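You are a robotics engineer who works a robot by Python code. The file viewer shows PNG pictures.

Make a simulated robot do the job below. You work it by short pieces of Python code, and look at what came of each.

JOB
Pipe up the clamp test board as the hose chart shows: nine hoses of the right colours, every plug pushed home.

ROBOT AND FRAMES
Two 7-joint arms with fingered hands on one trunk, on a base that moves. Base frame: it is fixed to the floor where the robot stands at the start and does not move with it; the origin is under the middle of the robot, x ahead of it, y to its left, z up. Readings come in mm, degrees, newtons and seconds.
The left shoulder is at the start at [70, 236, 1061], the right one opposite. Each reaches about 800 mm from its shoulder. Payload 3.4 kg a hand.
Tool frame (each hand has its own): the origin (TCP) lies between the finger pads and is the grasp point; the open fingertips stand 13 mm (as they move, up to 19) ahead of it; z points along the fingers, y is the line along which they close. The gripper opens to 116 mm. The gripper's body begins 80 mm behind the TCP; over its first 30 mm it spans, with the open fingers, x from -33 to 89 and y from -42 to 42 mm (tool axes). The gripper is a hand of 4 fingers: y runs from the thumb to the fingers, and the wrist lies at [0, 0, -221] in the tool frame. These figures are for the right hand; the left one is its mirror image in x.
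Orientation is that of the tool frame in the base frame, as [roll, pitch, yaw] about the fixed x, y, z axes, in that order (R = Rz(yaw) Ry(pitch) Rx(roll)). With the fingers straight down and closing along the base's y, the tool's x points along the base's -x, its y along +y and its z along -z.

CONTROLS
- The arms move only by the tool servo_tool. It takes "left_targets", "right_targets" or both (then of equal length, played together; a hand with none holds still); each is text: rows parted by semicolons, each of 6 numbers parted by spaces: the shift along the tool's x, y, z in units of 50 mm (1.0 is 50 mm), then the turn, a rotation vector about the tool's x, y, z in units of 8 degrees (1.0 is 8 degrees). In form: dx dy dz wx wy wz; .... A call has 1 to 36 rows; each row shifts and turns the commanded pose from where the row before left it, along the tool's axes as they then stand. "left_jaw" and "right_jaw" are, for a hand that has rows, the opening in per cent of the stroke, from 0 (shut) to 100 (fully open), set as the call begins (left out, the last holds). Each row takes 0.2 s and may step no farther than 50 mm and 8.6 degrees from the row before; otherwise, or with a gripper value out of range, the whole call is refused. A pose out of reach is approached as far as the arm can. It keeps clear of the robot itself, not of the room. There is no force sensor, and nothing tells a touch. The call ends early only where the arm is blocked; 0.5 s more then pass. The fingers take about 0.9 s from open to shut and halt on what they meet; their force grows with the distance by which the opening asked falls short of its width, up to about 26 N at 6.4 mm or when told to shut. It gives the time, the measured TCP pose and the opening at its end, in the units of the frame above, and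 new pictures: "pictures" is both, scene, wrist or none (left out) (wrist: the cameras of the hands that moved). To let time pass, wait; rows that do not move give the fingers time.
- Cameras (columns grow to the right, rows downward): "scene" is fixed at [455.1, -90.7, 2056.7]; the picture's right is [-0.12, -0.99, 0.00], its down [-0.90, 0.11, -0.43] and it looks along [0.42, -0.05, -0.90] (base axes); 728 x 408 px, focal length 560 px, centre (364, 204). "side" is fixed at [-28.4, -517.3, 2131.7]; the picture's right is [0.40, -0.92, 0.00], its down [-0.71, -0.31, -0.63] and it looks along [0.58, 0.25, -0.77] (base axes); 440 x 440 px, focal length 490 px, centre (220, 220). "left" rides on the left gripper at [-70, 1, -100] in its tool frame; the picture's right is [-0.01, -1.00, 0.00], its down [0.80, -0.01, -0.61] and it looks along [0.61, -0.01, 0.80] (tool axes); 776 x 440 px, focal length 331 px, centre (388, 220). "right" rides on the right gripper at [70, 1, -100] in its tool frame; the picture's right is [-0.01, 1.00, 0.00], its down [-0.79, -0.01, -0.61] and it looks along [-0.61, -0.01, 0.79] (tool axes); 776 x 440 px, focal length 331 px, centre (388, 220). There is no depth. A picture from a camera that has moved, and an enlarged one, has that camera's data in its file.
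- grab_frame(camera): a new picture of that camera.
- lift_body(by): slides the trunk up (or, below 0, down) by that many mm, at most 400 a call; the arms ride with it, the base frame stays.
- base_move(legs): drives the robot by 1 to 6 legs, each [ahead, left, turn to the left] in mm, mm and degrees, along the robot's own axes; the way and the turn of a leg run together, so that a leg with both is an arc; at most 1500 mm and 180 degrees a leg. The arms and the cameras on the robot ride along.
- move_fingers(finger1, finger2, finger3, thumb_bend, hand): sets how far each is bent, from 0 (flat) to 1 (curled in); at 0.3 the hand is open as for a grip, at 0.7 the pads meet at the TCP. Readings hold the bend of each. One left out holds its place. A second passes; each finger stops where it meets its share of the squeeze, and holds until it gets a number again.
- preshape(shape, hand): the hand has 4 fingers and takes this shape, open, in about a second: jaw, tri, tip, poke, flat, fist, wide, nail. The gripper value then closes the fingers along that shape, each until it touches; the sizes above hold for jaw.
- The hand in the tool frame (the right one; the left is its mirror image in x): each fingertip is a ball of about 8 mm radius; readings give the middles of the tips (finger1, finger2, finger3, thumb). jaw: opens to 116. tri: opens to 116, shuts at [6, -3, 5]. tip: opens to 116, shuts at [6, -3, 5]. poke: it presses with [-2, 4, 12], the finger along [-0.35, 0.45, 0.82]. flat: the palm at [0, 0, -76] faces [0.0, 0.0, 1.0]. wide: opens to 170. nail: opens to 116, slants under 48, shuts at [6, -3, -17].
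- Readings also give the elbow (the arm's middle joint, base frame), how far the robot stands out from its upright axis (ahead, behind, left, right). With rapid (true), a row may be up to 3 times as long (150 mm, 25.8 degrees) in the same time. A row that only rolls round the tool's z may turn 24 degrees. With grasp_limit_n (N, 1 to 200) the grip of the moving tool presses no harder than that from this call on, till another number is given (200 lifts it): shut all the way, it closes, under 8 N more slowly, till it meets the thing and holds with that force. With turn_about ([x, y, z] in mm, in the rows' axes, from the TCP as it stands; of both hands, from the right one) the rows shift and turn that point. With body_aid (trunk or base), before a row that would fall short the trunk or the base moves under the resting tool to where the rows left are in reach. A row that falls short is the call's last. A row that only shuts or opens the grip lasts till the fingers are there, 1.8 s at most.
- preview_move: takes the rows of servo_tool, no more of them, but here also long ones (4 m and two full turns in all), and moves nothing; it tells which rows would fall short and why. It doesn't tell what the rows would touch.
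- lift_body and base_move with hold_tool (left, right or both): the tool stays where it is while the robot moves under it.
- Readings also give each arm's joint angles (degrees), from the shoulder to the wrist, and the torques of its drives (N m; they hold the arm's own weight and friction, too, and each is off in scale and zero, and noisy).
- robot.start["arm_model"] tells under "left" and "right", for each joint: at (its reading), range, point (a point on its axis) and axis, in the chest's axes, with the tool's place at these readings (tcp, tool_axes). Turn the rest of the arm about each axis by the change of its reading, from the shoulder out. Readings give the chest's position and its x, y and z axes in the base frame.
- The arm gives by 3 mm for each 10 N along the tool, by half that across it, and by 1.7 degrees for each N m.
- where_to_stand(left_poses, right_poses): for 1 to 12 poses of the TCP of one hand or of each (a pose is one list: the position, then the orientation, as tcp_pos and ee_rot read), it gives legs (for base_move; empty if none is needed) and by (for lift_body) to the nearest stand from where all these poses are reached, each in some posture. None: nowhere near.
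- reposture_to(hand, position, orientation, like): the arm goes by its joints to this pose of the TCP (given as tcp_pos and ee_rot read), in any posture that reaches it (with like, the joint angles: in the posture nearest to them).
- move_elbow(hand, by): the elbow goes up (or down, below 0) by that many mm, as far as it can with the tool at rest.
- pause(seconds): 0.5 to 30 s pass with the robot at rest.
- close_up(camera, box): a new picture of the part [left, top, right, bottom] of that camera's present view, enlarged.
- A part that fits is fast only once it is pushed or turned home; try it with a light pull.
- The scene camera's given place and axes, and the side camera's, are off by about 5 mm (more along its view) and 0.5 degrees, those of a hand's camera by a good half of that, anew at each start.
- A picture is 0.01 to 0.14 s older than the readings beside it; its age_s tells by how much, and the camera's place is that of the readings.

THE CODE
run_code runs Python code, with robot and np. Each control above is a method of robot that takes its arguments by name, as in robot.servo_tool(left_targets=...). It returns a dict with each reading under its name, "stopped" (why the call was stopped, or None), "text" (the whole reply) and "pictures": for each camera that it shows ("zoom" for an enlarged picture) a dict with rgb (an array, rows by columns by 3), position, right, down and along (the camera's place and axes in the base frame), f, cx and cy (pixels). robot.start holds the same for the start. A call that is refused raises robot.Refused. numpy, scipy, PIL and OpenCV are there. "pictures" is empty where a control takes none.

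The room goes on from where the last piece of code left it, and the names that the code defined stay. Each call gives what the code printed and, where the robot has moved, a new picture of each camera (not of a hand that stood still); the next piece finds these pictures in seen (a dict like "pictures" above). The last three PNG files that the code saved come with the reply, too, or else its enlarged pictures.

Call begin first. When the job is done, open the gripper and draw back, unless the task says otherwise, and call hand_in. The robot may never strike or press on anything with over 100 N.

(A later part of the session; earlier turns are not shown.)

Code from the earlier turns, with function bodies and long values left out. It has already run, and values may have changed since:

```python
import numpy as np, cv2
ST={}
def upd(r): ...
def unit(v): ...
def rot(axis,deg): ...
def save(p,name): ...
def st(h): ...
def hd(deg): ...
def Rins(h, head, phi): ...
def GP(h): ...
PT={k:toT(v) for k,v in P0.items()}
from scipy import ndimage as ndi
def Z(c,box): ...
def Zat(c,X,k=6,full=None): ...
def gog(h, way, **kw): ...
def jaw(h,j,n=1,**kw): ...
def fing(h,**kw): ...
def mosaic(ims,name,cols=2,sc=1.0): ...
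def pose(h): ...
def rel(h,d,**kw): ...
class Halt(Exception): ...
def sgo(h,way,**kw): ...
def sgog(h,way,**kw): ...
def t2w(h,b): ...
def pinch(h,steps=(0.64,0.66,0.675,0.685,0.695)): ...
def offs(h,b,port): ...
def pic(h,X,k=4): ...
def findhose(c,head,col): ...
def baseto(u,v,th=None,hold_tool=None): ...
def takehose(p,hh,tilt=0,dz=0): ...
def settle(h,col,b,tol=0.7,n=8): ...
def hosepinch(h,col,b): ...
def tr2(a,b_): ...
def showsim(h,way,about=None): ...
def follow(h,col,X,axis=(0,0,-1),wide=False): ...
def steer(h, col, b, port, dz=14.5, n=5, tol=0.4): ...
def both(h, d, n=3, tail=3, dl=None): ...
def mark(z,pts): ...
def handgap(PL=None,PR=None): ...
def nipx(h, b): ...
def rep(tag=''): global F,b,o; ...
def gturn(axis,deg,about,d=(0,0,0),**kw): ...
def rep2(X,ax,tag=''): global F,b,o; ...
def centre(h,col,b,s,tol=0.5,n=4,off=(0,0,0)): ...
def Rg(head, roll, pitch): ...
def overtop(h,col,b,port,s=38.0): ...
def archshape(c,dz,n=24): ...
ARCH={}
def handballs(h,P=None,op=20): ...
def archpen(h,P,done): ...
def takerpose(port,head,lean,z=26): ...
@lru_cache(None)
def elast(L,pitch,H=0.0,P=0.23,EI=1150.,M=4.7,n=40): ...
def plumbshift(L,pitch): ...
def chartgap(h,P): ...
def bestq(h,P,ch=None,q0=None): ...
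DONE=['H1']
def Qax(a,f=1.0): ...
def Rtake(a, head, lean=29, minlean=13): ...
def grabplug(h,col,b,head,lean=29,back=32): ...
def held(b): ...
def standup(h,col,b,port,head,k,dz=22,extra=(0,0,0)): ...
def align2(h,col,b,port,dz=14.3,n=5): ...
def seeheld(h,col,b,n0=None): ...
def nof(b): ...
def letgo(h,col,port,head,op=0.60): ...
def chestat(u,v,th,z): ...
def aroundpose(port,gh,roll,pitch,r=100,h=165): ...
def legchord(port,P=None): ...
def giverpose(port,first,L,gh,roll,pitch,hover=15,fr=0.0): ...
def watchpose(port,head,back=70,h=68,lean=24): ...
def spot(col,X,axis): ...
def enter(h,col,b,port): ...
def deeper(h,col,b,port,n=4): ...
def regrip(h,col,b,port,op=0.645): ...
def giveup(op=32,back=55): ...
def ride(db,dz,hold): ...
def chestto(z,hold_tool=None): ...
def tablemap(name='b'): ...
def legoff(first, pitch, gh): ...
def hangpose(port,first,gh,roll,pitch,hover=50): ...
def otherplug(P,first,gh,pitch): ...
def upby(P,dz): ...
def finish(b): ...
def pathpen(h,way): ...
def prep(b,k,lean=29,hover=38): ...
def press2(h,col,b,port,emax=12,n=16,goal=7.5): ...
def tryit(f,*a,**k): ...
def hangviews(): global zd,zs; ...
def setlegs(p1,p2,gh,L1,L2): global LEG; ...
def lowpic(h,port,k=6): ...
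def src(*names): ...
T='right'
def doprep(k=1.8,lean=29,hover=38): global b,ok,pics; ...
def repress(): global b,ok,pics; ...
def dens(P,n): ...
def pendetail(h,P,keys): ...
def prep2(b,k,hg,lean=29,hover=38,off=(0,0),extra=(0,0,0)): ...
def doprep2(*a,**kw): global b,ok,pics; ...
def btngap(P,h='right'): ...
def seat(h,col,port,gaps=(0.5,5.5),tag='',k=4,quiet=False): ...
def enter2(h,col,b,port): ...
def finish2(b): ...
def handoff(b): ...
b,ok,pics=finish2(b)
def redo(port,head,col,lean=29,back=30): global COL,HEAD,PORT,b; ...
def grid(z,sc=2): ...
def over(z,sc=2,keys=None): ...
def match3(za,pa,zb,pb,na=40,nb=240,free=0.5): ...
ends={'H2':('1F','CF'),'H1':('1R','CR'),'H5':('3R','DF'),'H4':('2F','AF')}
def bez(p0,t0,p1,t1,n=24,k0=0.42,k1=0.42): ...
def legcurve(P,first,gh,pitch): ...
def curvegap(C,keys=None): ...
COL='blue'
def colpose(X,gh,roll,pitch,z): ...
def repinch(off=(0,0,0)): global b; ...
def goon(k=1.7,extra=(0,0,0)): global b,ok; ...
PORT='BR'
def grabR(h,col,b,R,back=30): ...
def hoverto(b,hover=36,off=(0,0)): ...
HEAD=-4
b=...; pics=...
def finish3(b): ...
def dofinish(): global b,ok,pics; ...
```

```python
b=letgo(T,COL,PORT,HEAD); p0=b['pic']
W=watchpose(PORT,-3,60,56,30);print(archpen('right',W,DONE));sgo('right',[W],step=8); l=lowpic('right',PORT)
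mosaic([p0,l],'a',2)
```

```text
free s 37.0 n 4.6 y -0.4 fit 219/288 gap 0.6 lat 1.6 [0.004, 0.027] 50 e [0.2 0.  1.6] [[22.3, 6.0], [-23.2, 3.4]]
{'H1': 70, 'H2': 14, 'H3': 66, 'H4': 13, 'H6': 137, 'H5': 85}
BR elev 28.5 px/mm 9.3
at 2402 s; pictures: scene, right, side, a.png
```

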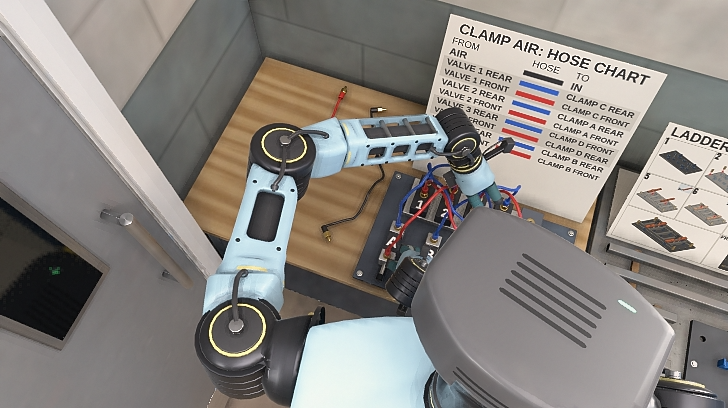

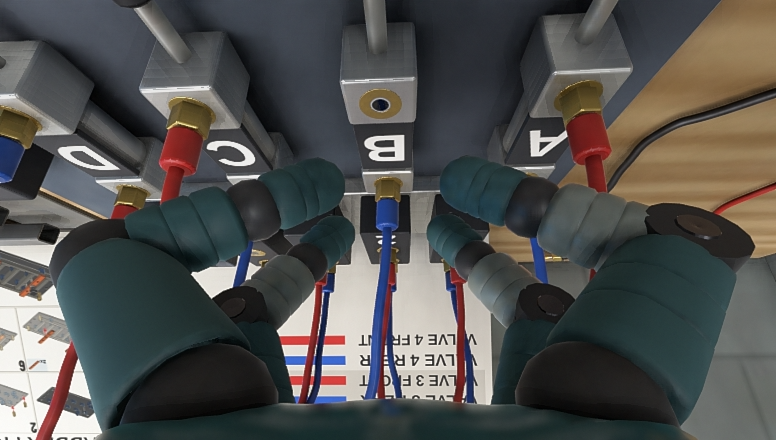

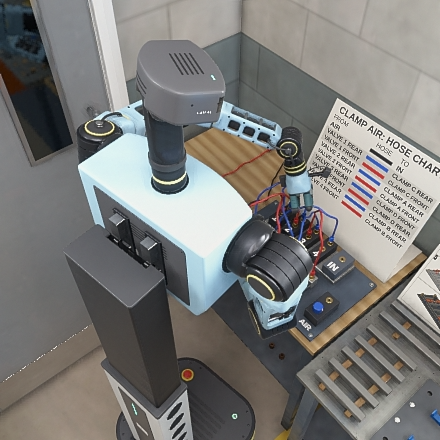

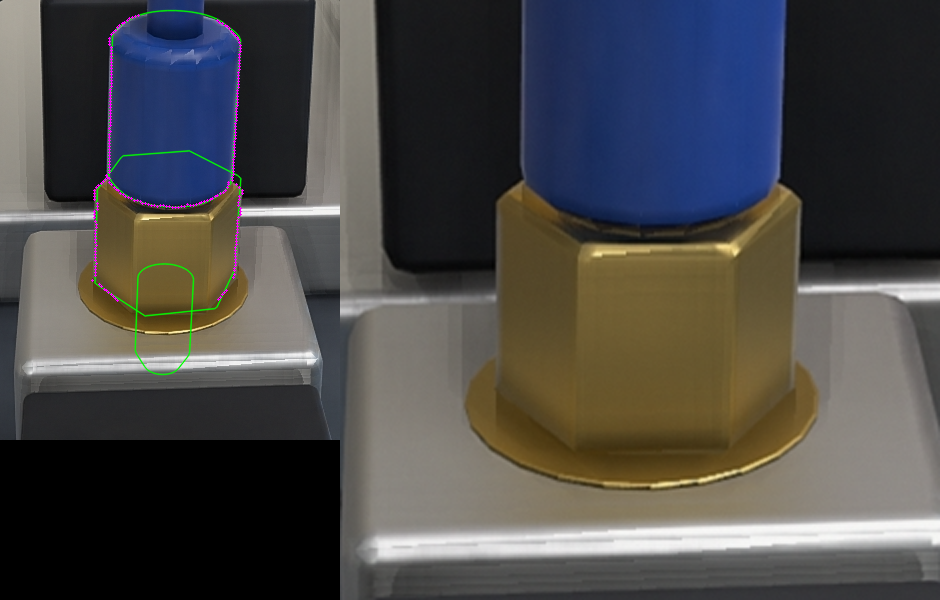

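```python
sgo('right',[(np.array([785,146,968]),Rins('right',0,24))],step=10)
rel('left',[3,-3,14],step=7); print(legchord('4R'),archpen('left',pose('left'),DONE))
ims=giveup(24,80); DONE.append('H7'); mosaic(ims,'b'); st('left')
way=[(np.array([768,60,980]),Rins('right',5,18)),(np.array([780,-55,985]),Rins('right',20,18)),(np.array([880,-135,1005]),Rins('right',45,20)),(np.array([965,-160,1100.]),Rins('right',50,25)),(np.array([975,-140,1215.]),Rins('right',45,25))]
wl=[(np.array([980,200,1200.]),Rg(-25,12,10)),(np.array([985,330,1215.]),Rg(0,25,6))]
showsim('right',way);showsim('left',wl)
sgo('left',wl,step=22,astep=5); sgo('right',way,step=20,astep=5); jaw('left',12)
za=Z('scene',[385,150,555,305]); zb=Z('left',[380,0,700,182]);save(over(zb),'a')
```

```text
179.77920799265797 {'H1': 34, 'H2': 37, 'H3': 17, 'H4': 30, 'H6': 22, 'H5': 24}
left p [ 980.2  108.2 1157.8] z [0.07, -0.36, -0.93] x [-0.67, 0.67, -0.31] q [88, 20, -97, 84, -81, 62, -87] elb [ 760.8  411.7 1407.8] w 27.8
right q [26, 76, -23, 125, 80, -75, -85] margin 8 err 0 elb [ 694. -416. 1365.] wr [ 909. -206. 1416.] | every row is in reach
left q [92, 50, -94, 83, -67, 73, -71] margin 42 err 0 elb [ 675.  519. 1427.] wr [ 964.  424. 1415.] | every row is in reach
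at 2422 s; pictures: scene, right, left, side, b.png, a.png
```

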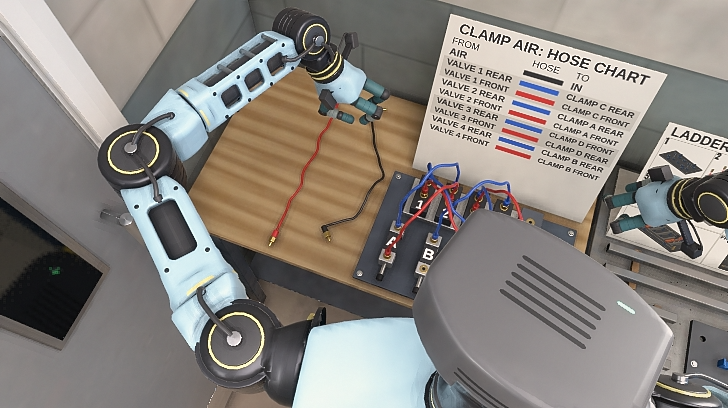

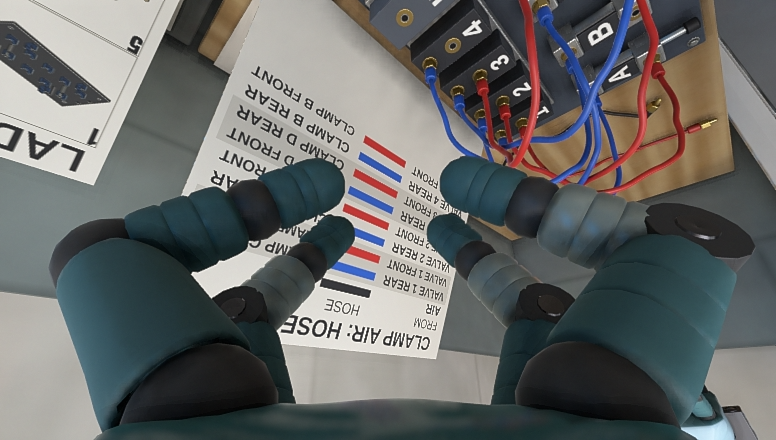

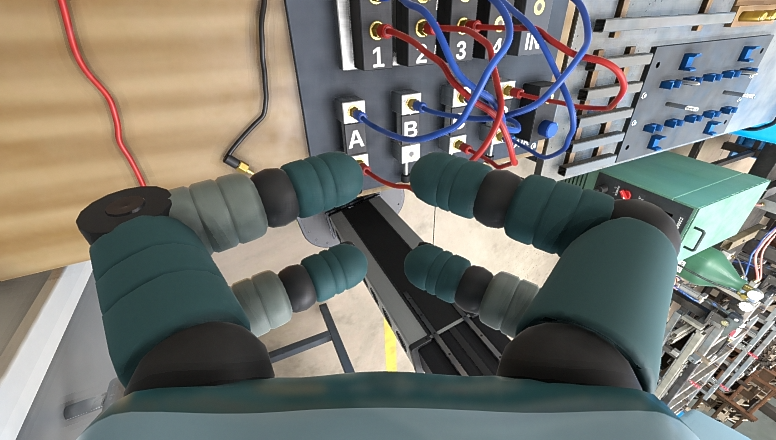

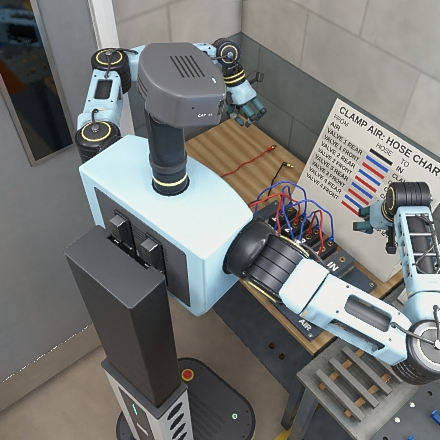

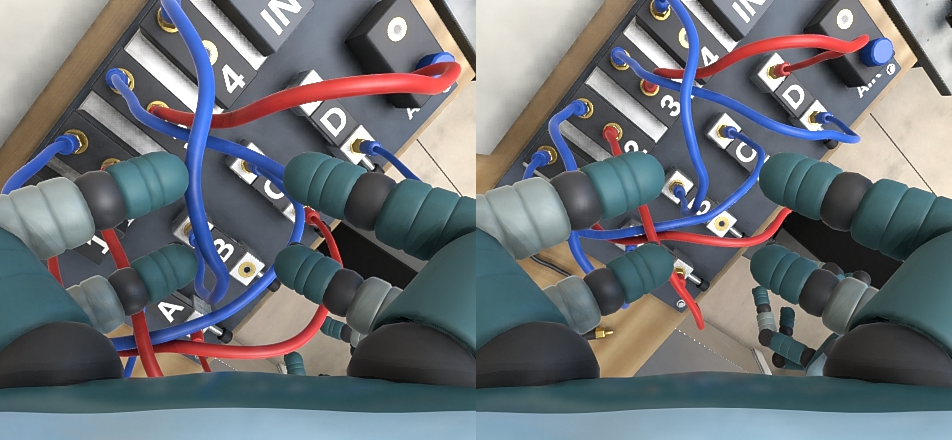

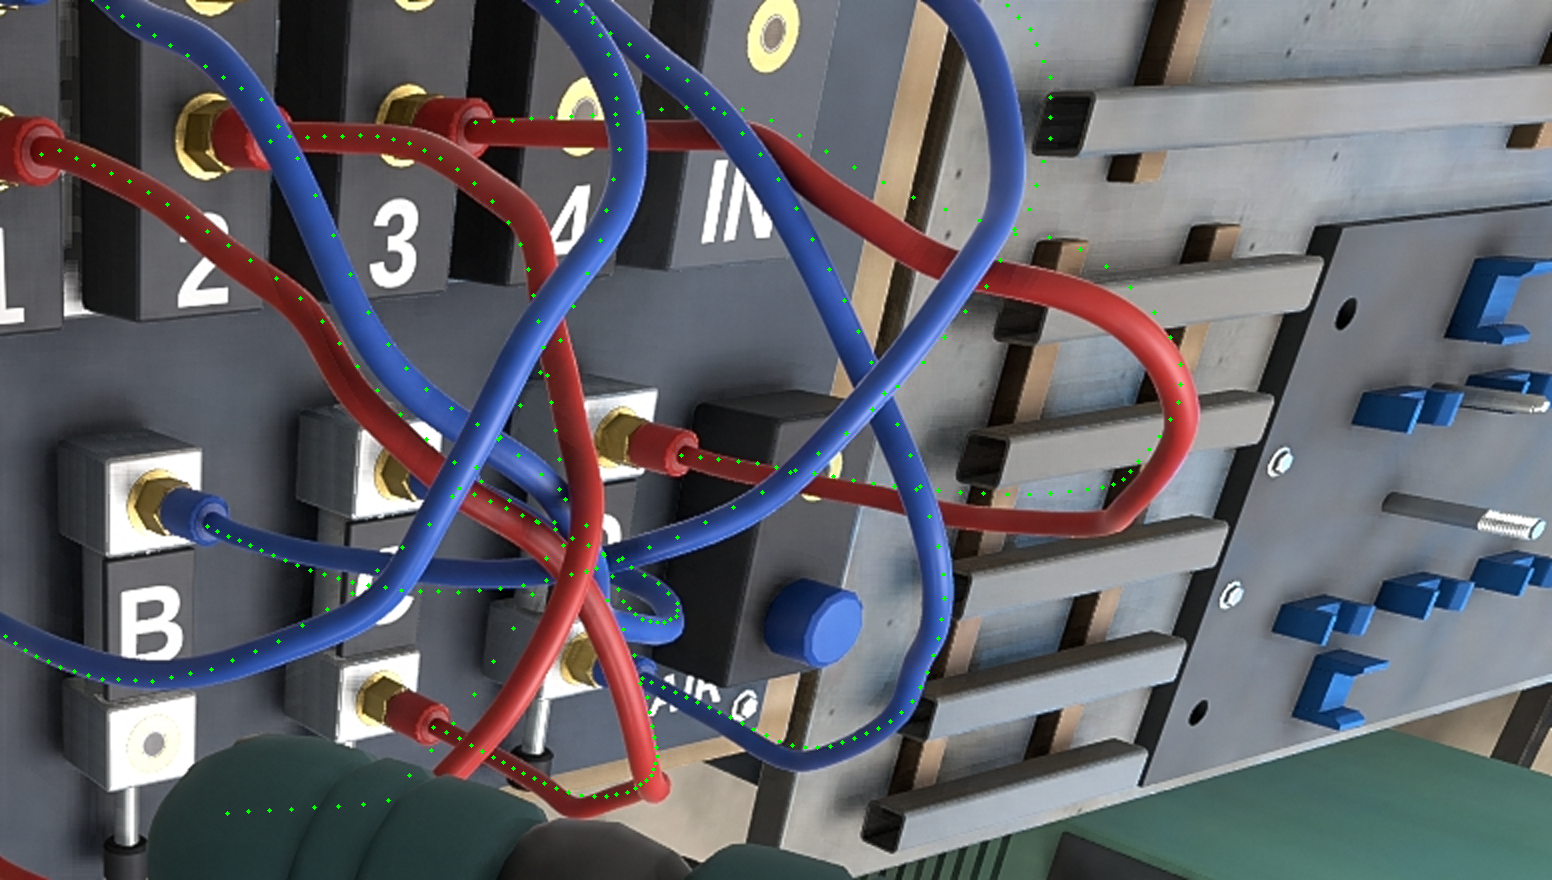

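```python
sgo('right',[([990,-120,1215],Rins('right',45,25))])
sgo('left',[([1040,420,1100],Rg(0,3,4))])
baseto(495,25,None,hold_tool='both')
baseto(495,25,-6,hold_tool='both'); st('left')
sgo('left',[([1035,470,1080],Rg(0,0,4))])
chestto(1270,hold_tool='right'); st('left'); st('right')
COL='red'
showsim('left',[([1022,495,925],Rg(0,0,4))]); print(bestq('left',(np.array([1022,495,843.]),Rg(0,0,0))))
sgo('left',[([1022,495,925],Rg(0,0,4))])
for u_ in (1015,1030,1022):
    p,hh,n,im=findhose([u_,495],0,COL); print(p,hh,n)
save(im,'a');tablemap('b')
```

```text
base [498.8  21.8] 9.9 chest z 1417.5
base [494.4  30.2] -6.2 chest z 1418.2
left p [1041.4  421.9 1100.6] z [0.07, -0.05, -1.0] x [-1.0, 0.01, -0.07] q [86, 69, -102, 80, -87, 70, -74] elb [ 733.6  487.4 1403.4] w 14.1
  err left [-1.8 -2.9 -1.4] 0.2
left p [1033.4  467.8  931. ] z [0.07, -0.0, -1.0] x [-1.0, -0.0, -0.07] q [84, 71, -103, 76, -88, 67, -79] elb [ 725.9  491.9 1250.8] w 14.1
right p [ 990.7 -118.5 1216.8] z [0.3, 0.3, -0.91] x [-0.64, -0.64, -0.42] q [72, 29, -39, 101, 74, -108, -82] elb [ 762.1 -354.3 1214.8] w 28.1
left q [83, 73, -103, 73, -87, 66, -84] margin 44 err 0 elb [ 720.  497. 1249.] wr [1006.  495. 1146.] | every row is in reach
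(51, [62, 61, -88, 56, -88, 64, -90], [749.0, 468.0, 1198.0])
[1015.   496.9  855. ] 1.5288350565657733 31
[1030.  497.  855.] -7.718595746398231 31
[1022.   497.2  855. ] -3.540403904393044 31
at 2435 s; pictures: scene, right, left, side, a.png, b.png
```

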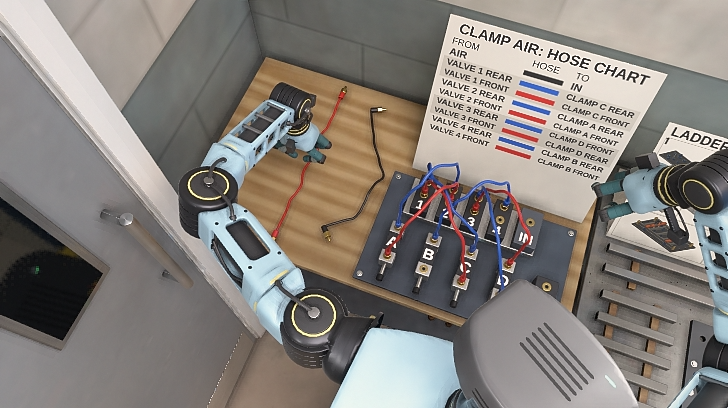

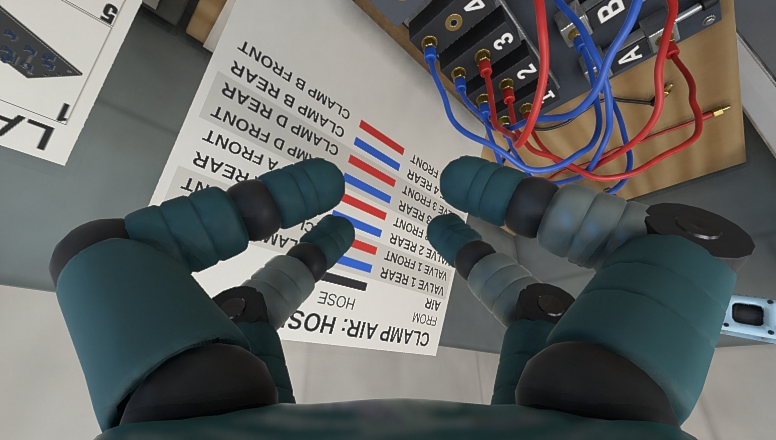

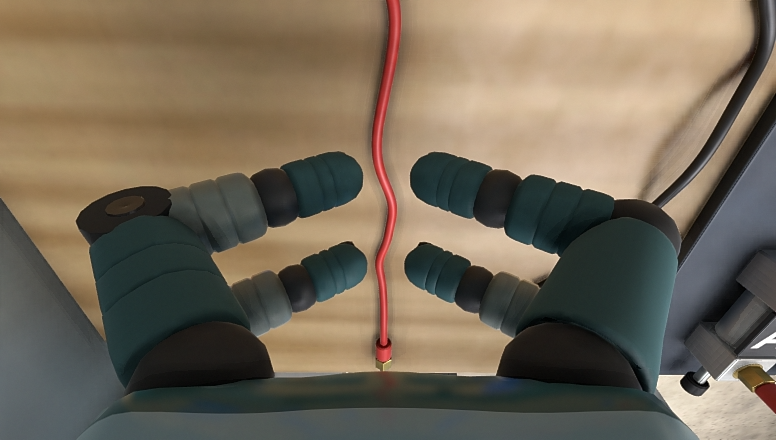

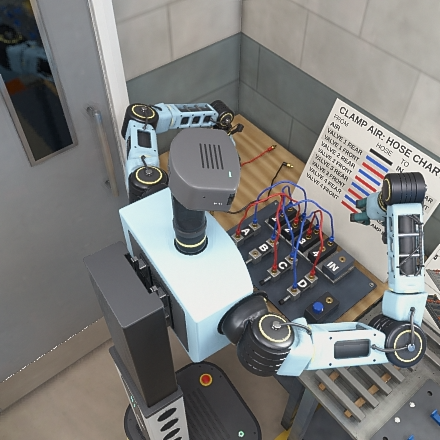

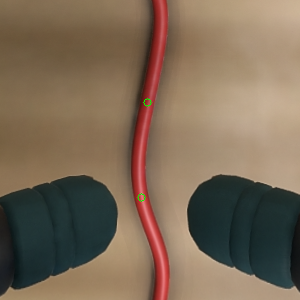

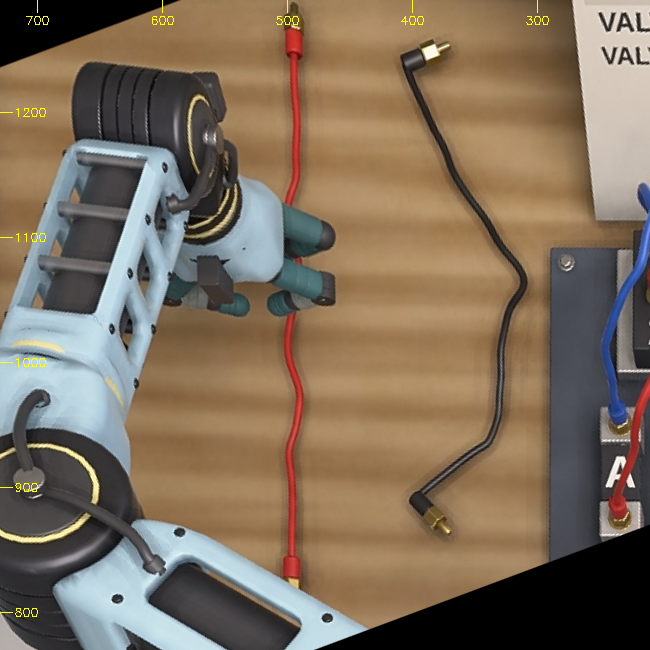

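```python
za=Z('scene',[385,150,555,305]);save(over(za),'c')
p,hh,n,im=findhose([1024,496],0,COL); print(p,hh)
ims=takehose(p,hh,0,0); mosaic(ims,'b')
sgo('left',[([1024,497,925],Rg(-2,0,0))],step=10)
chestto(1420,hold_tool='right'); print(ST['left_fingertips'])
sgo('left',[([1030,470,1130],Rg(0,3,0))],step=12)
sgo('left',[([1030,425,1190],Rg(0,8,0))],step=12)
baseto(500,15,8,hold_tool='both')
sgo('left',[([1010,410,1200],Rg(0,15,0))],step=12); upd(robot.pause(seconds=1.5)); st('left'); st('right'); print(ST['left_fingertips'])
hangviews()
```

```text
[1024.   497.2  855. ] -4.717834275342147
down e [-0.   1.5  0. ]
[[-19.3, 8.5, -15.6], [18.9, 7.7, -16.0], [18.0, -7.5, -16.1], [-18.0, -6.3, -15.5]]
[[-19.3, 8.5, -15.6], [18.9, 7.7, -16.0], [18.0, -7.5, -16.1], [-18.0, -6.3, -15.5]]
[[-19.3, 8.5, -15.6], [18.9, 7.7, -16.0], [18.3, -6.3, -16.9], [-18.0, -6.3, -15.5]]
base [495.2  12.4] 8.0 chest z 1419.1
left p [1008.5  410.1 1200.1] z [-0.0, -0.26, -0.97] x [-1.0, -0.0, 0.0] q [92, 51, -95, 66, -73, 86, -84] elb [ 699.9  478.3 1424.7] w 0.0
right p [ 990.3 -120.3 1215.7] z [0.3, 0.3, -0.91] x [-0.64, -0.64, -0.42] q [39, 58, -33, 125, 69, -87, -77] elb [ 749.  -416.3 1310.3] w 28.1
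[[-19.3, 8.5, -15.6], [18.9, 7.7, -16.0], [18.3, -6.3, -16.9], [-18.0, -6.3, -15.5]]
at 2460 s; pictures: scene, left, side, c.png, b.png, a.png
```

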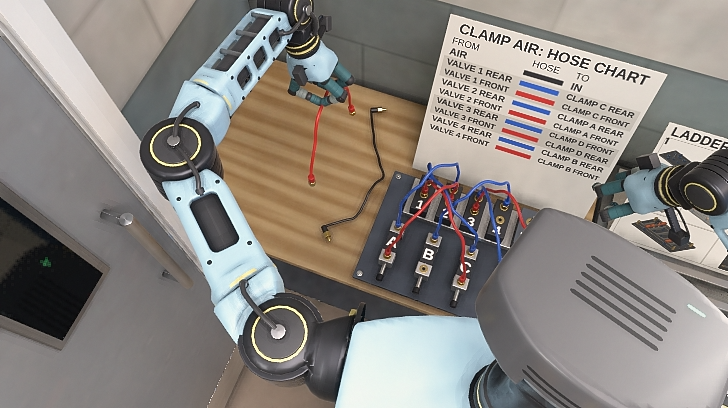

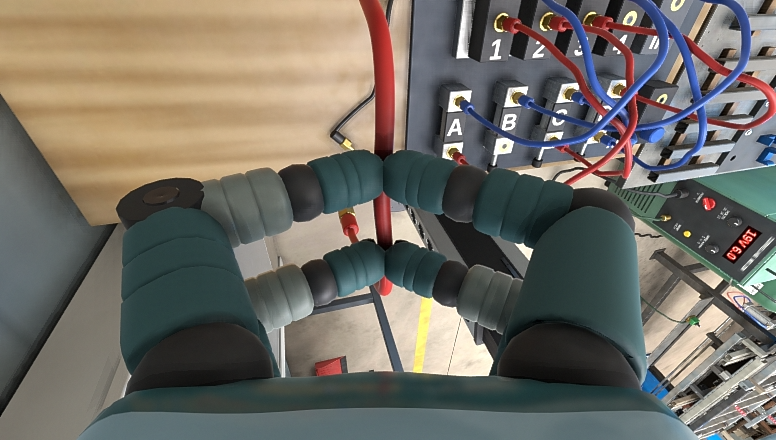

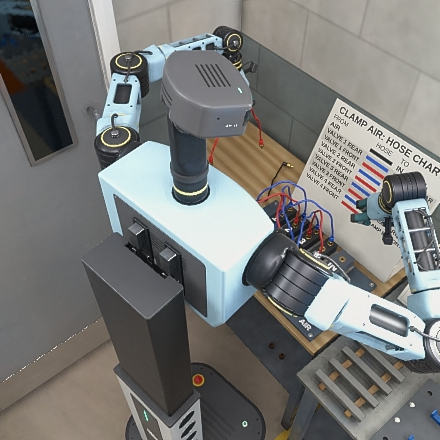

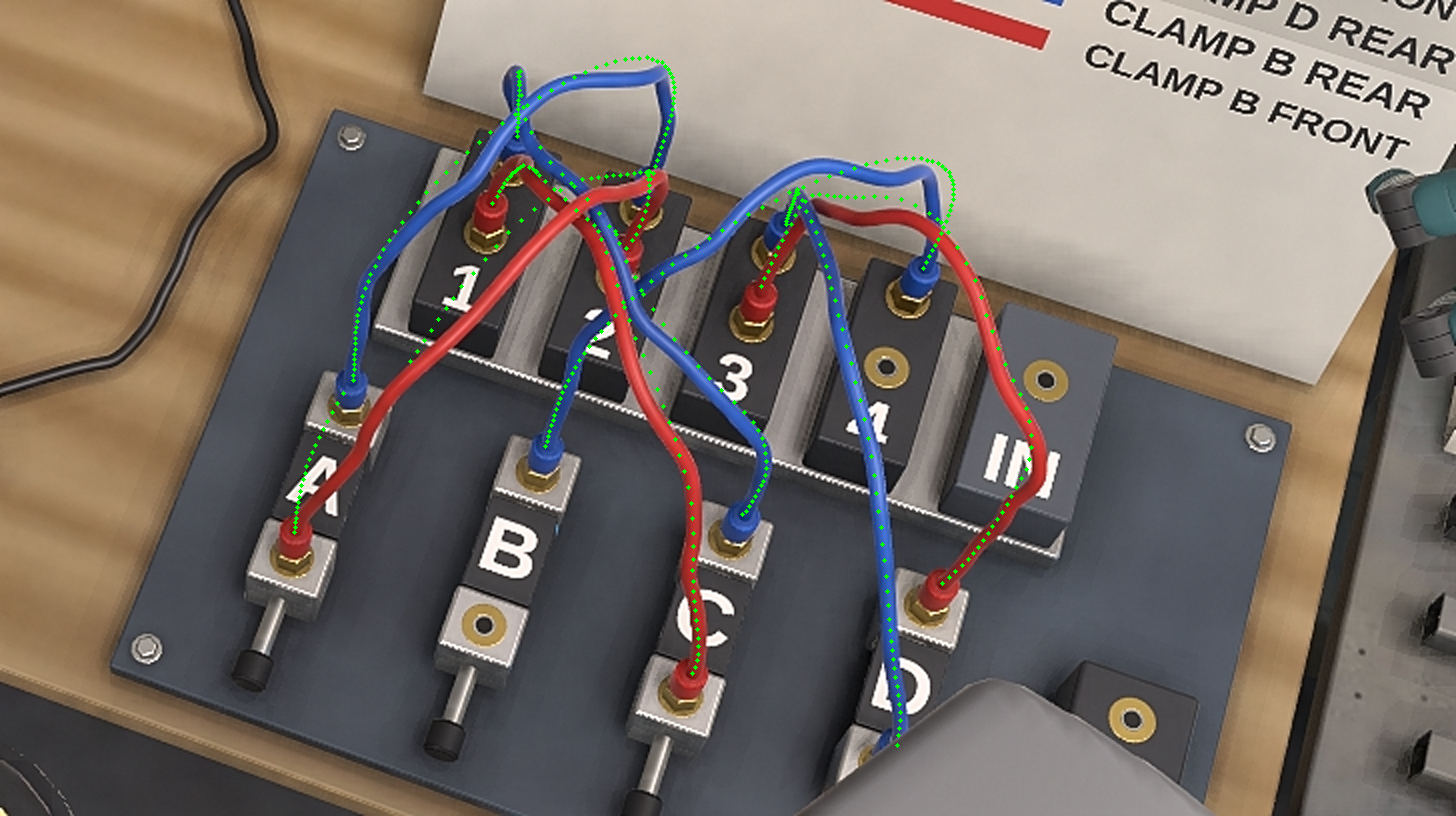

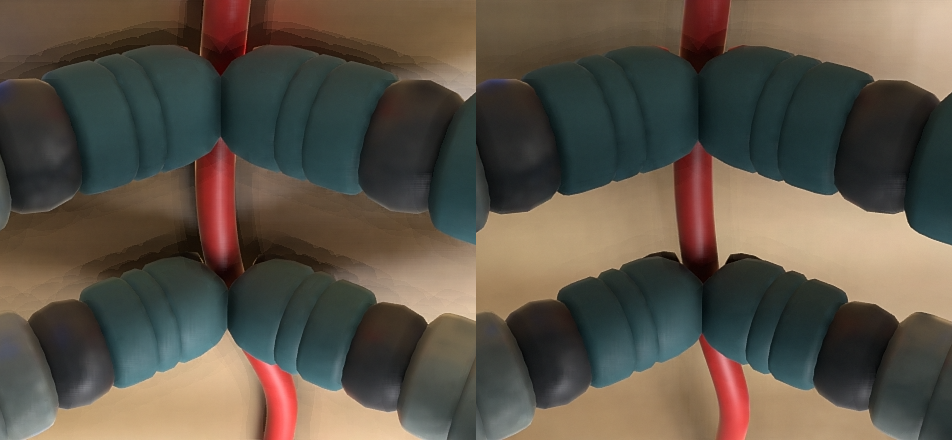

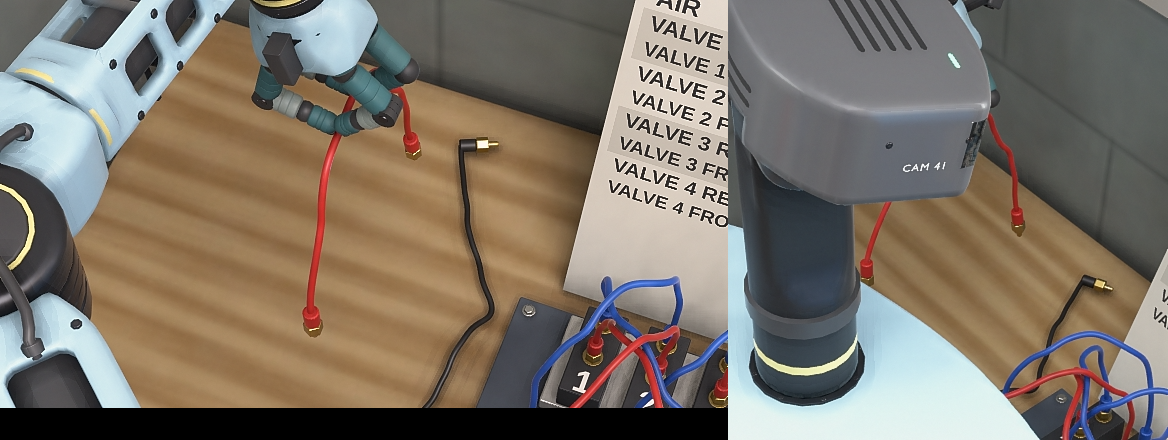

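```python
setlegs(tr2((411,135),(1017,210)), tr2((311,309),(867,262)),0,208,164)
S_={'H7':[(925,265),(935,220),(928,177),(880,177),(820,165),(770,190),(720,240),(650,280),(600,325),(570,365),(548,445)],
'H6':[(762,292),(790,240),(812,207),(860,218),(910,217),(955,260),(985,340),(1020,410),(1042,460),(1030,495),(985,540),(945,580)],
'H4':[(632,245),(660,200),(658,178),(600,195),(540,240),(470,315),(395,390),(350,465),(298,528)]}
L_={'H7':[(930,0),(985,60),(1010,160),(995,240),(930,320),(860,410),(780,490),(700,530),(600,558),(480,572),(350,560),(215,520)],
'H6':[(480,132),(600,135),(750,135),(830,200),(930,262),(1060,290),(1140,330),(1185,410),(1160,480),(1115,520),(1000,520),(850,490),(685,457)],
'H4':[(275,135),(400,138),(470,165),(525,210),(545,300),(575,420),(590,520),(570,600),(520,690),(450,775)]}
ends.update({'H7':('4R','BR'),'H6':('3F','DR')})
for k in S_:
    c=match3(zb,np.array(L_[k])/2,za,np.array(S_[k])/2,free=0.02);print(k,c[::4].round().astype(int).tolist())
    tail=[[880,212,1035],[865,227,980]] if k=='H4' else np.zeros((0,3));head_=[[1061,16,1000]] if k=='H7' else np.zeros((0,3))
    c=np.vstack([PT[ends[k][0]]+[0,0,29],head_,ndi.uniform_filter1d(c[:,:3],3,axis=0,mode='nearest'),tail,PT[ends[k][1]]+[0,0,29]]);ARCH[k]=dens(c,60);print('  len',np.linalg.norm(np.diff(c,axis=0),axis=1).sum().round())
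print(DONE)
for gh in (-45,-37,-28):
    for roll in (10,25):
        PL=hangpose('4F',True,gh,roll,0,36);P2=upby(PL,-24)
        print(gh,roll,PL[0],'other',otherplug(PL,True,gh,0).round(),'hg',[handgap(PL,takerpose('4F',h_,29,60))[0] for h_ in (65,80)],'hand',min(archpen('left',P2,DONE).values()),'far',curvegap(legcurve(PL,True,gh,0))[-3:],'near',curvegap(legcurve(PL,False,gh,0)),'q',bestq('left',PL)[0])
for h_ in (60,70,80,90):PR=takerpose('4F',h_,29);print(h_,archpen('right',PR,DONE),archpen('right',takerpose('4F',h_,29,60),DONE),bestq('right',PR)[0],min(archpen('right',watchpose('4F',h_),DONE).values()))
for gh in (-50,-43,-37,-30):
    for roll in (-10,5,20):
        for pitch in (6,14):
            PL=hangpose('BF',False,gh,roll,pitch,36);PL2=(PL[0]-hd(gh)*15+[0,0,-20],PL[1]);a=archpen('left',PL,DONE);a2=archpen('left',PL2,DONE)
            print(gh,roll,pitch,PL[0].round().tolist(),list(a.values()),list(a2.values()),'leg',curvegap(legcurve(PL,False,gh,pitch))[:2],round(legchord('4F',PL)),handgap(PL2,takerpose('BF',0,29,40))[0])
```

```text
[[86.0, -3.0, -175.0], [-88.0, -1.0, -130.0]] [0.8 0.8] [0.6 0.6]
H7 [[1049, 35, 1029, 0], [1032, 46, 1058, 0], [1014, 66, 1081, 0], [999, 88, 1090, 0], [983, 99, 1087, 0], [968, 108, 1079, 0], [957, 122, 1066, 0], [950, 133, 1045, 0], [944, 142, 1015, 0], [939, 145, 971, 0]]
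  len 407.0
H6 [[1026, 80, 943, 0], [1026, 78, 991, 0], [1025, 73, 1026, 0], [1010, 66, 1053, 0], [1002, 52, 1075, 0], [993, 38, 1095, 2], [969, 16, 1097, 0], [938, -31, 1049, 0], [934, -32, 1008, 0], [933, -28, 964, 0]]
  len 405.0
H4 [[1028, 138, 940, 1], [1027, 135, 972, 0], [1024, 135, 1004, 0], [1015, 135, 1028, 2], [1002, 140, 1044, 0], [989, 146, 1060, 0], [975, 153, 1075, 0], [962, 159, 1083, 0], [948, 166, 1085, 0], [934, 174, 1082, 0]]
  len 402.0
['H1', 'H2', 'H3', 'H4', 'H6', 'H5', 'H7']
-45 10 [ 948.    98.9 1138. ] other [866. 182. 992.] hg [87.0, 104.0] hand 31 far [0, 30, 15] near [61, 40, 75, 28, 103, 87, 68] q 36
-45 25 [ 945.9   96.8 1139. ] other [866. 182. 992.] hg [95.0, 106.0] hand 27 far [0, 30, 15] near [61, 40, 75, 28, 103, 87, 68] q 34
-37 10 [ 937.7   87.3 1138. ] other [845. 159. 992.] hg [75.0, 96.0] hand 35 far [-1, 31, 18] near [70, 43, 105, 57, 99, 82, 77] q 37
-37 25 [ 935.9   84.9 1139. ] other [845. 159. 992.] hg [85.0, 102.0] hand 26 far [-1, 31, 18] near [70, 43, 105, 57, 99, 82, 77] q 38
-28 10 [ 928.2   72.8 1138. ] other [826. 129. 992.] hg [61.0, 84.0] hand 38 far [-2, 33, 22] near [81, 47, 136, 88, 95, 77, 87] q 39
-28 25 [ 926.8   70.1 1139. ] other [826. 129. 992.] hg [72.0, 93.0] hand 28 far [-2, 33, 22] near [81, 47, 136, 88, 95, 77, 87] q 42
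60 {'H1': 35, 'H2': 85, 'H3': 111, 'H4': 99, 'H6': 2, 'H5': 58, 'H7': 9} {'H1': 39, 'H2': 87, 'H3': 110, 'H4': 95, 'H6': 2, 'H5': 47, 'H7': 9} 52 -13
70 {'H1': 41, 'H2': 97, 'H3': 114, 'H4': 102, 'H6': 1, 'H5': 57, 'H7': 6} {'H1': 45, 'H2': 96, 'H3': 114, 'H4': 98, 'H6': 3, 'H5': 55, 'H7': 5} 51 2
80 {'H1': 49, 'H2': 105, 'H3': 113, 'H4': 105, 'H6': 3, 'H5': 54, 'H7': 0} {'H1': 53, 'H2': 103, 'H3': 113, 'H4': 102, 'H6': 2, 'H5': 53, 'H7': -1} 37 19
90 {'H1': 58, 'H2': 112, 'H3': 109, 'H4': 108, 'H6': 14, 'H5': 50, 'H7': -6} {'H1': 62, 'H2': 111, 'H3': 109, 'H4': 105, 'H6': 13, 'H5': 50, 'H7': -8} 20 37
-50 -10 6 [935.0, 61.0, 1084.0] [43, 36, 78, 54, 27, 13, 31] [24, 13, 68, 34, 40, -2, 18] leg [37, 6] 179 75.0
-50 -10 14 [931.0, 66.0, 1094.0] [47, 35, 77, 53, 39, 24, 39] [29, 12, 67, 34, 51, 12, 25] leg [42, 11] 193 64.0
-50 5 6 [933.0, 59.0, 1084.0] [37, 31, 65, 41, 27, 12, 20] [14, 8, 57, 21, 37, 0, 2] leg [37, 6] 179 76.0
-50 5 14 [929.0, 64.0, 1094.0] [39, 29, 64, 40, 38, 24, 29] [19, 5, 55, 20, 50, 15, 16] leg [42, 11] 193 69.0
-50 20 6 [930.0, 57.0, 1085.0] [26, 24, 57, 29, 24, 9, 4] [1, 2, 52, 13, 33, 1, -14] leg [37, 6] 179 78.0
-50 20 14 [926.0, 62.0, 1094.0] [27, 21, 55, 28, 36, 21, 16] [5, -3, 50, 10, 45, 12, 0] leg [42, 11] 193 71.0
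-43 -10 6 [945.0, 71.0, 1084.0] [38, 32, 67, 47, 26, 10, 22] [19, 8, 58, 26, 40, -2, 7] leg [33, 3] 176 79.0
-43 -10 14 [940.0, 75.0, 1094.0] [42, 31, 69, 47, 37, 22, 33] [26, 8, 59, 28, 50, 11, 19] leg [38, 9] 191 67.0
-43 5 6 [943.0, 69.0, 1084.0] [31, 25, 53, 32, 27, 13, 11] [9, 3, 47, 12, 41, 0, -2] leg [33, 3] 176 80.0
-43 5 14 [938.0, 73.0, 1094.0] [34, 24, 55, 33, 39, 25, 23] [16, 0, 47, 13, 51, 14, 9] leg [38, 9] 191 72.0
-43 20 6 [941.0, 66.0, 1085.0] [21, 18, 44, 19, 28, 13, 2] [-3, -6, 42, 1, 38, 2, -6] leg [33, 3] 176 82.0
-43 20 14 [936.0, 71.0, 1094.0] [24, 17, 45, 19, 39, 25, 13] [5, -7, 40, 0, 50, 16, -1] leg [38, 9] 191 74.0
-37 -10 6 [952.0, 80.0, 1084.0] [34, 27, 59, 39, 23, 12, 18] [15, 3, 51, 21, 35, -3, 3] leg [30, 1] 176 82.0
-37 -10 14 [947.0, 84.0, 1094.0] [38, 27, 62, 40, 36, 23, 27] [23, 4, 53, 24, 46, 12, 17] leg [36, 7] 190 69.0
-37 5 6 [950.0, 77.0, 1084.0] [26, 20, 44, 26, 28, 15, 8] [6, -3, 39, 5, 37, 3, -6] leg [30, 1] 176 83.0
-37 5 14 [945.0, 81.0, 1094.0] [31, 20, 47, 28, 39, 27, 22] [15, -3, 40, 8, 50, 16, 9] leg [36, 7] 190 75.0
-37 20 6 [948.0, 75.0, 1085.0] [17, 14, 34, 12, 29, 18, -1] [-4, -10, 33, -8, 40, 6, -9] leg [30, 1] 176 84.0
-37 20 14 [943.0, 79.0, 1094.0] [21, 12, 36, 14, 41, 30, 12] [5, -10, 33, -6, 52, 19, 0] leg [36, 7] 190 76.0
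-30 -10 6 [959.0, 92.0, 1084.0] [29, 22, 50, 30, 21, 16, 8] [11, -1, 41, 15, 28, -4, -2] leg [27, 0] 177 85.0
-30 -10 14 [954.0, 95.0, 1094.0] [34, 22, 56, 33, 34, 26, 21] [20, 0, 47, 19, 41, 11, 9] leg [33, 6] 191 72.0
-30 5 6 [958.0, 89.0, 1084.0] [22, 14, 35, 21, 26, 20, 4] [5, -9, 28, 0, 33, 6, -3] leg [27, 0] 177 86.0
-30 5 14 [952.0, 92.0, 1094.0] [29, 17, 40, 24, 41, 32, 17] [15, -3, 32, 5, 48, 20, 6] leg [33, 6] 191 78.0
-30 20 6 [956.0, 86.0, 1085.0] [12, 7, 24, 7, 32, 23, 1] [-4, -6, 20, -16, 40, 13, -4] leg [27, 0] 177 86.0
-30 20 14 [951.0, 89.0, 1094.0] [19, 8, 27, 11, 45, 35, 14] [7, -9, 22, -10, 53, 25, 3] leg [33, 6] 191 79.0
at 2460 s; pictures: none, as the robot has not moved
```

```python
for pitch in (0,-8,-16):
    PL=hangpose('4F',True,-38,15,pitch,36);P2=upby(PL,-22)
    print(pitch,PL[0],'other',otherplug(PL,True,-38,pitch).round(),'hg',handgap(PL,takerpose('4F',75,29,60)),'hand',min(archpen('left',P2,DONE).values()),'far',curvegap(legcurve(PL,True,-38,pitch))[-3:],curvegap(legcurve(P2,True,-38,pitch))[-3:],'near',curvegap(legcurve(PL,False,-38,pitch)),'q',bestq('left',PL)[0])
PORT='4F';HEAD=76;GH=-38;PIT=-8
PL=hangpose(PORT,True,GH,20,PIT,48);PU=upby(PL,172);print(PU[0],handgap(PU),handgap(PL))
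sgo('right',[(np.array([965,-180,1170.]),Rins('right',55,25))]);print(handgap(PU),handgap(PL))
way=[(np.array([975,380,1330.]),Rg(-18,16,0)),PU];showsim('left',way+[PL])
sgo('left',way,step=18,astep=4);upd(robot.pause(seconds=2.5))
sgo('left',[upby(PL,60)],step=8);upd(robot.pause(seconds=1.0));st('left')
X=np.array([960,80,1080.]);zs=Zat('scene',X,3);zd=Zat('side',X,4);mosaic([zs,zd],'a')
```

```text
0 [ 938.3   88.  1138.3] other [848. 162. 992.] hg (93.0, 11, 6) hand 34 far [0, 31, 18] [-1, 24, 19] near [69, 43, 102, 53, 100, 83, 76] q 37
-8 [ 942.7   84.2 1147.9] other [ 848.  161. 1012.] hg (83.0, 11, 6) hand 39 far [2, 33, 17] [-3, 28, 18] near [73, 47, 103, 53, 100, 89, 82] q 31
-16 [ 947.8   79.9 1157.3] other [ 850.  159. 1032.] hg (73.0, 11, 6) hand 44 far [6, 36, 17] [0, 32, 17] near [76, 50, 104, 54, 101, 96, 86] q 24
[ 942.1   83.4 1332.3] (142.0, 11, 22) (100.0, 11, 23)
(212.0, 11, 9) (160.0, 11, 23)
left q [88, 15, -97, 73, -68, 86, -79] margin 10 err 0 elb [ 797.  338. 1406.] wr [1011.  125. 1366.] | every row is in reach
left p [ 942.2   83.3 1219.3] z [-0.31, -0.19, -0.93] x [-0.78, 0.61, 0.14] q [94, 16, -94, 75, -64, 92, -76] elb [ 793.1  341.1 1433.9] w 0.0
at 2478 s; pictures: scene, right, left, side, a.png
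```

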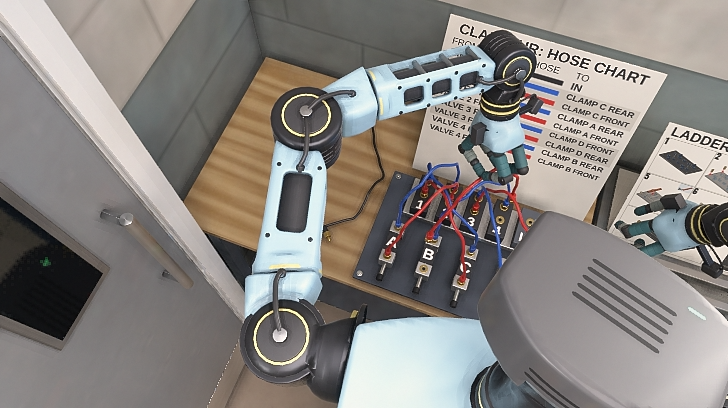

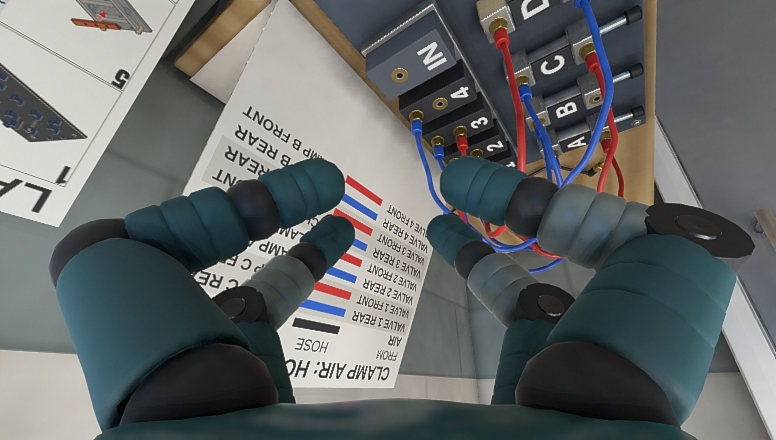

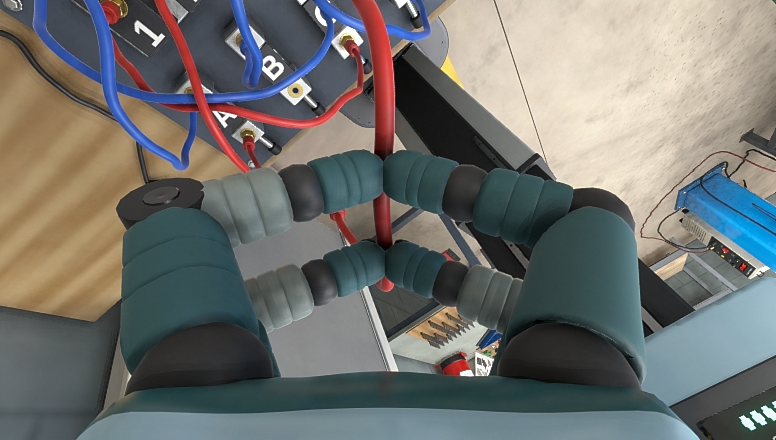

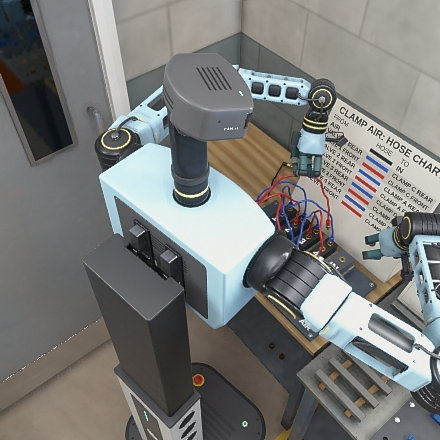

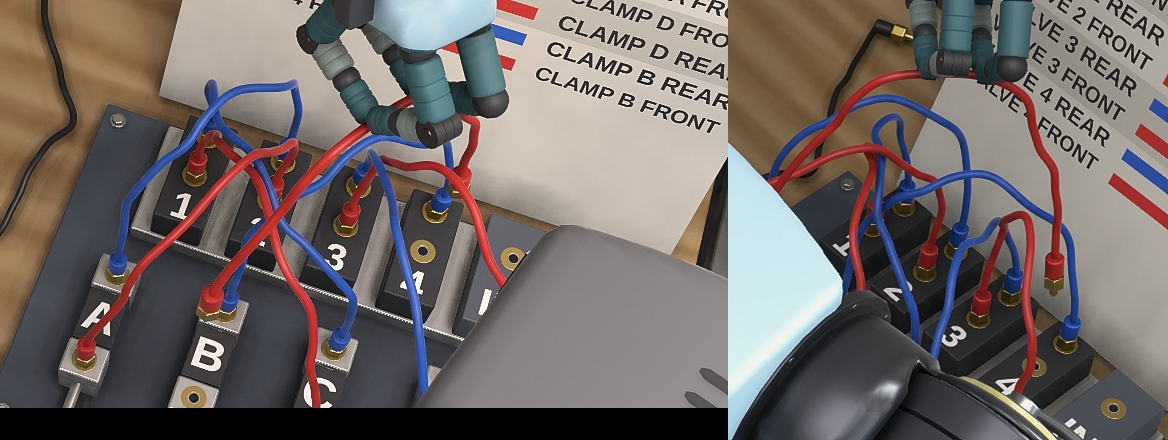

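```python
sgo('left',[PL],step=6)
W=watchpose(PORT,82,70,64,28)
way=[(np.array([1000,-150,1060]),Rins('right',72,24)),W]
showsim('right',way); print(pathpen('right',way), handgap(PR=W),[chartgap('right',w) for w in way])
sgo('right',way,step=15,astep=4); st('right')
b=follow(T,COL,PT[PORT]+[0,0,46],(0,0,-1),wide=True);b=settle(T,COL,b);o,F=t2w(T,b);print(b['txt'],o-PT[PORT],F[:,2].round(3).tolist());mosaic([b['pic'],pic(T,PT[PORT]+[0,0,60],1.6)],'a')
```

```text
right q [30, 37, -47, 82, 68, -64, -140] margin 22 err 0 elb [ 751. -340. 1223.] wr [ 998. -172. 1166.] | every row is in reach
[96, 25] (148.0, 12, 9) [124, 73]
right p [1013.1  -69.3  971. ] z [0.07, 0.47, -0.88] x [-0.12, -0.87, -0.47] q [29, 38, -47, 84, 68, -63, -140] elb [ 746.9 -343.3 1224.4] w 28.1
  settled amp 0.2 after 0 s 6.1 n -66.7 y 1.6 phi 33.1 yaw -7.3 fit 190/218 sc 0.67
s 6.1 n -66.7 y 1.6 phi 33.1 yaw -7.3 fit 190/218 sc 0.67 [-1.2 -4.5 52.5] [0.114, -0.104, -0.988]
at 2487 s; pictures: scene, right, left, side, a.png
```

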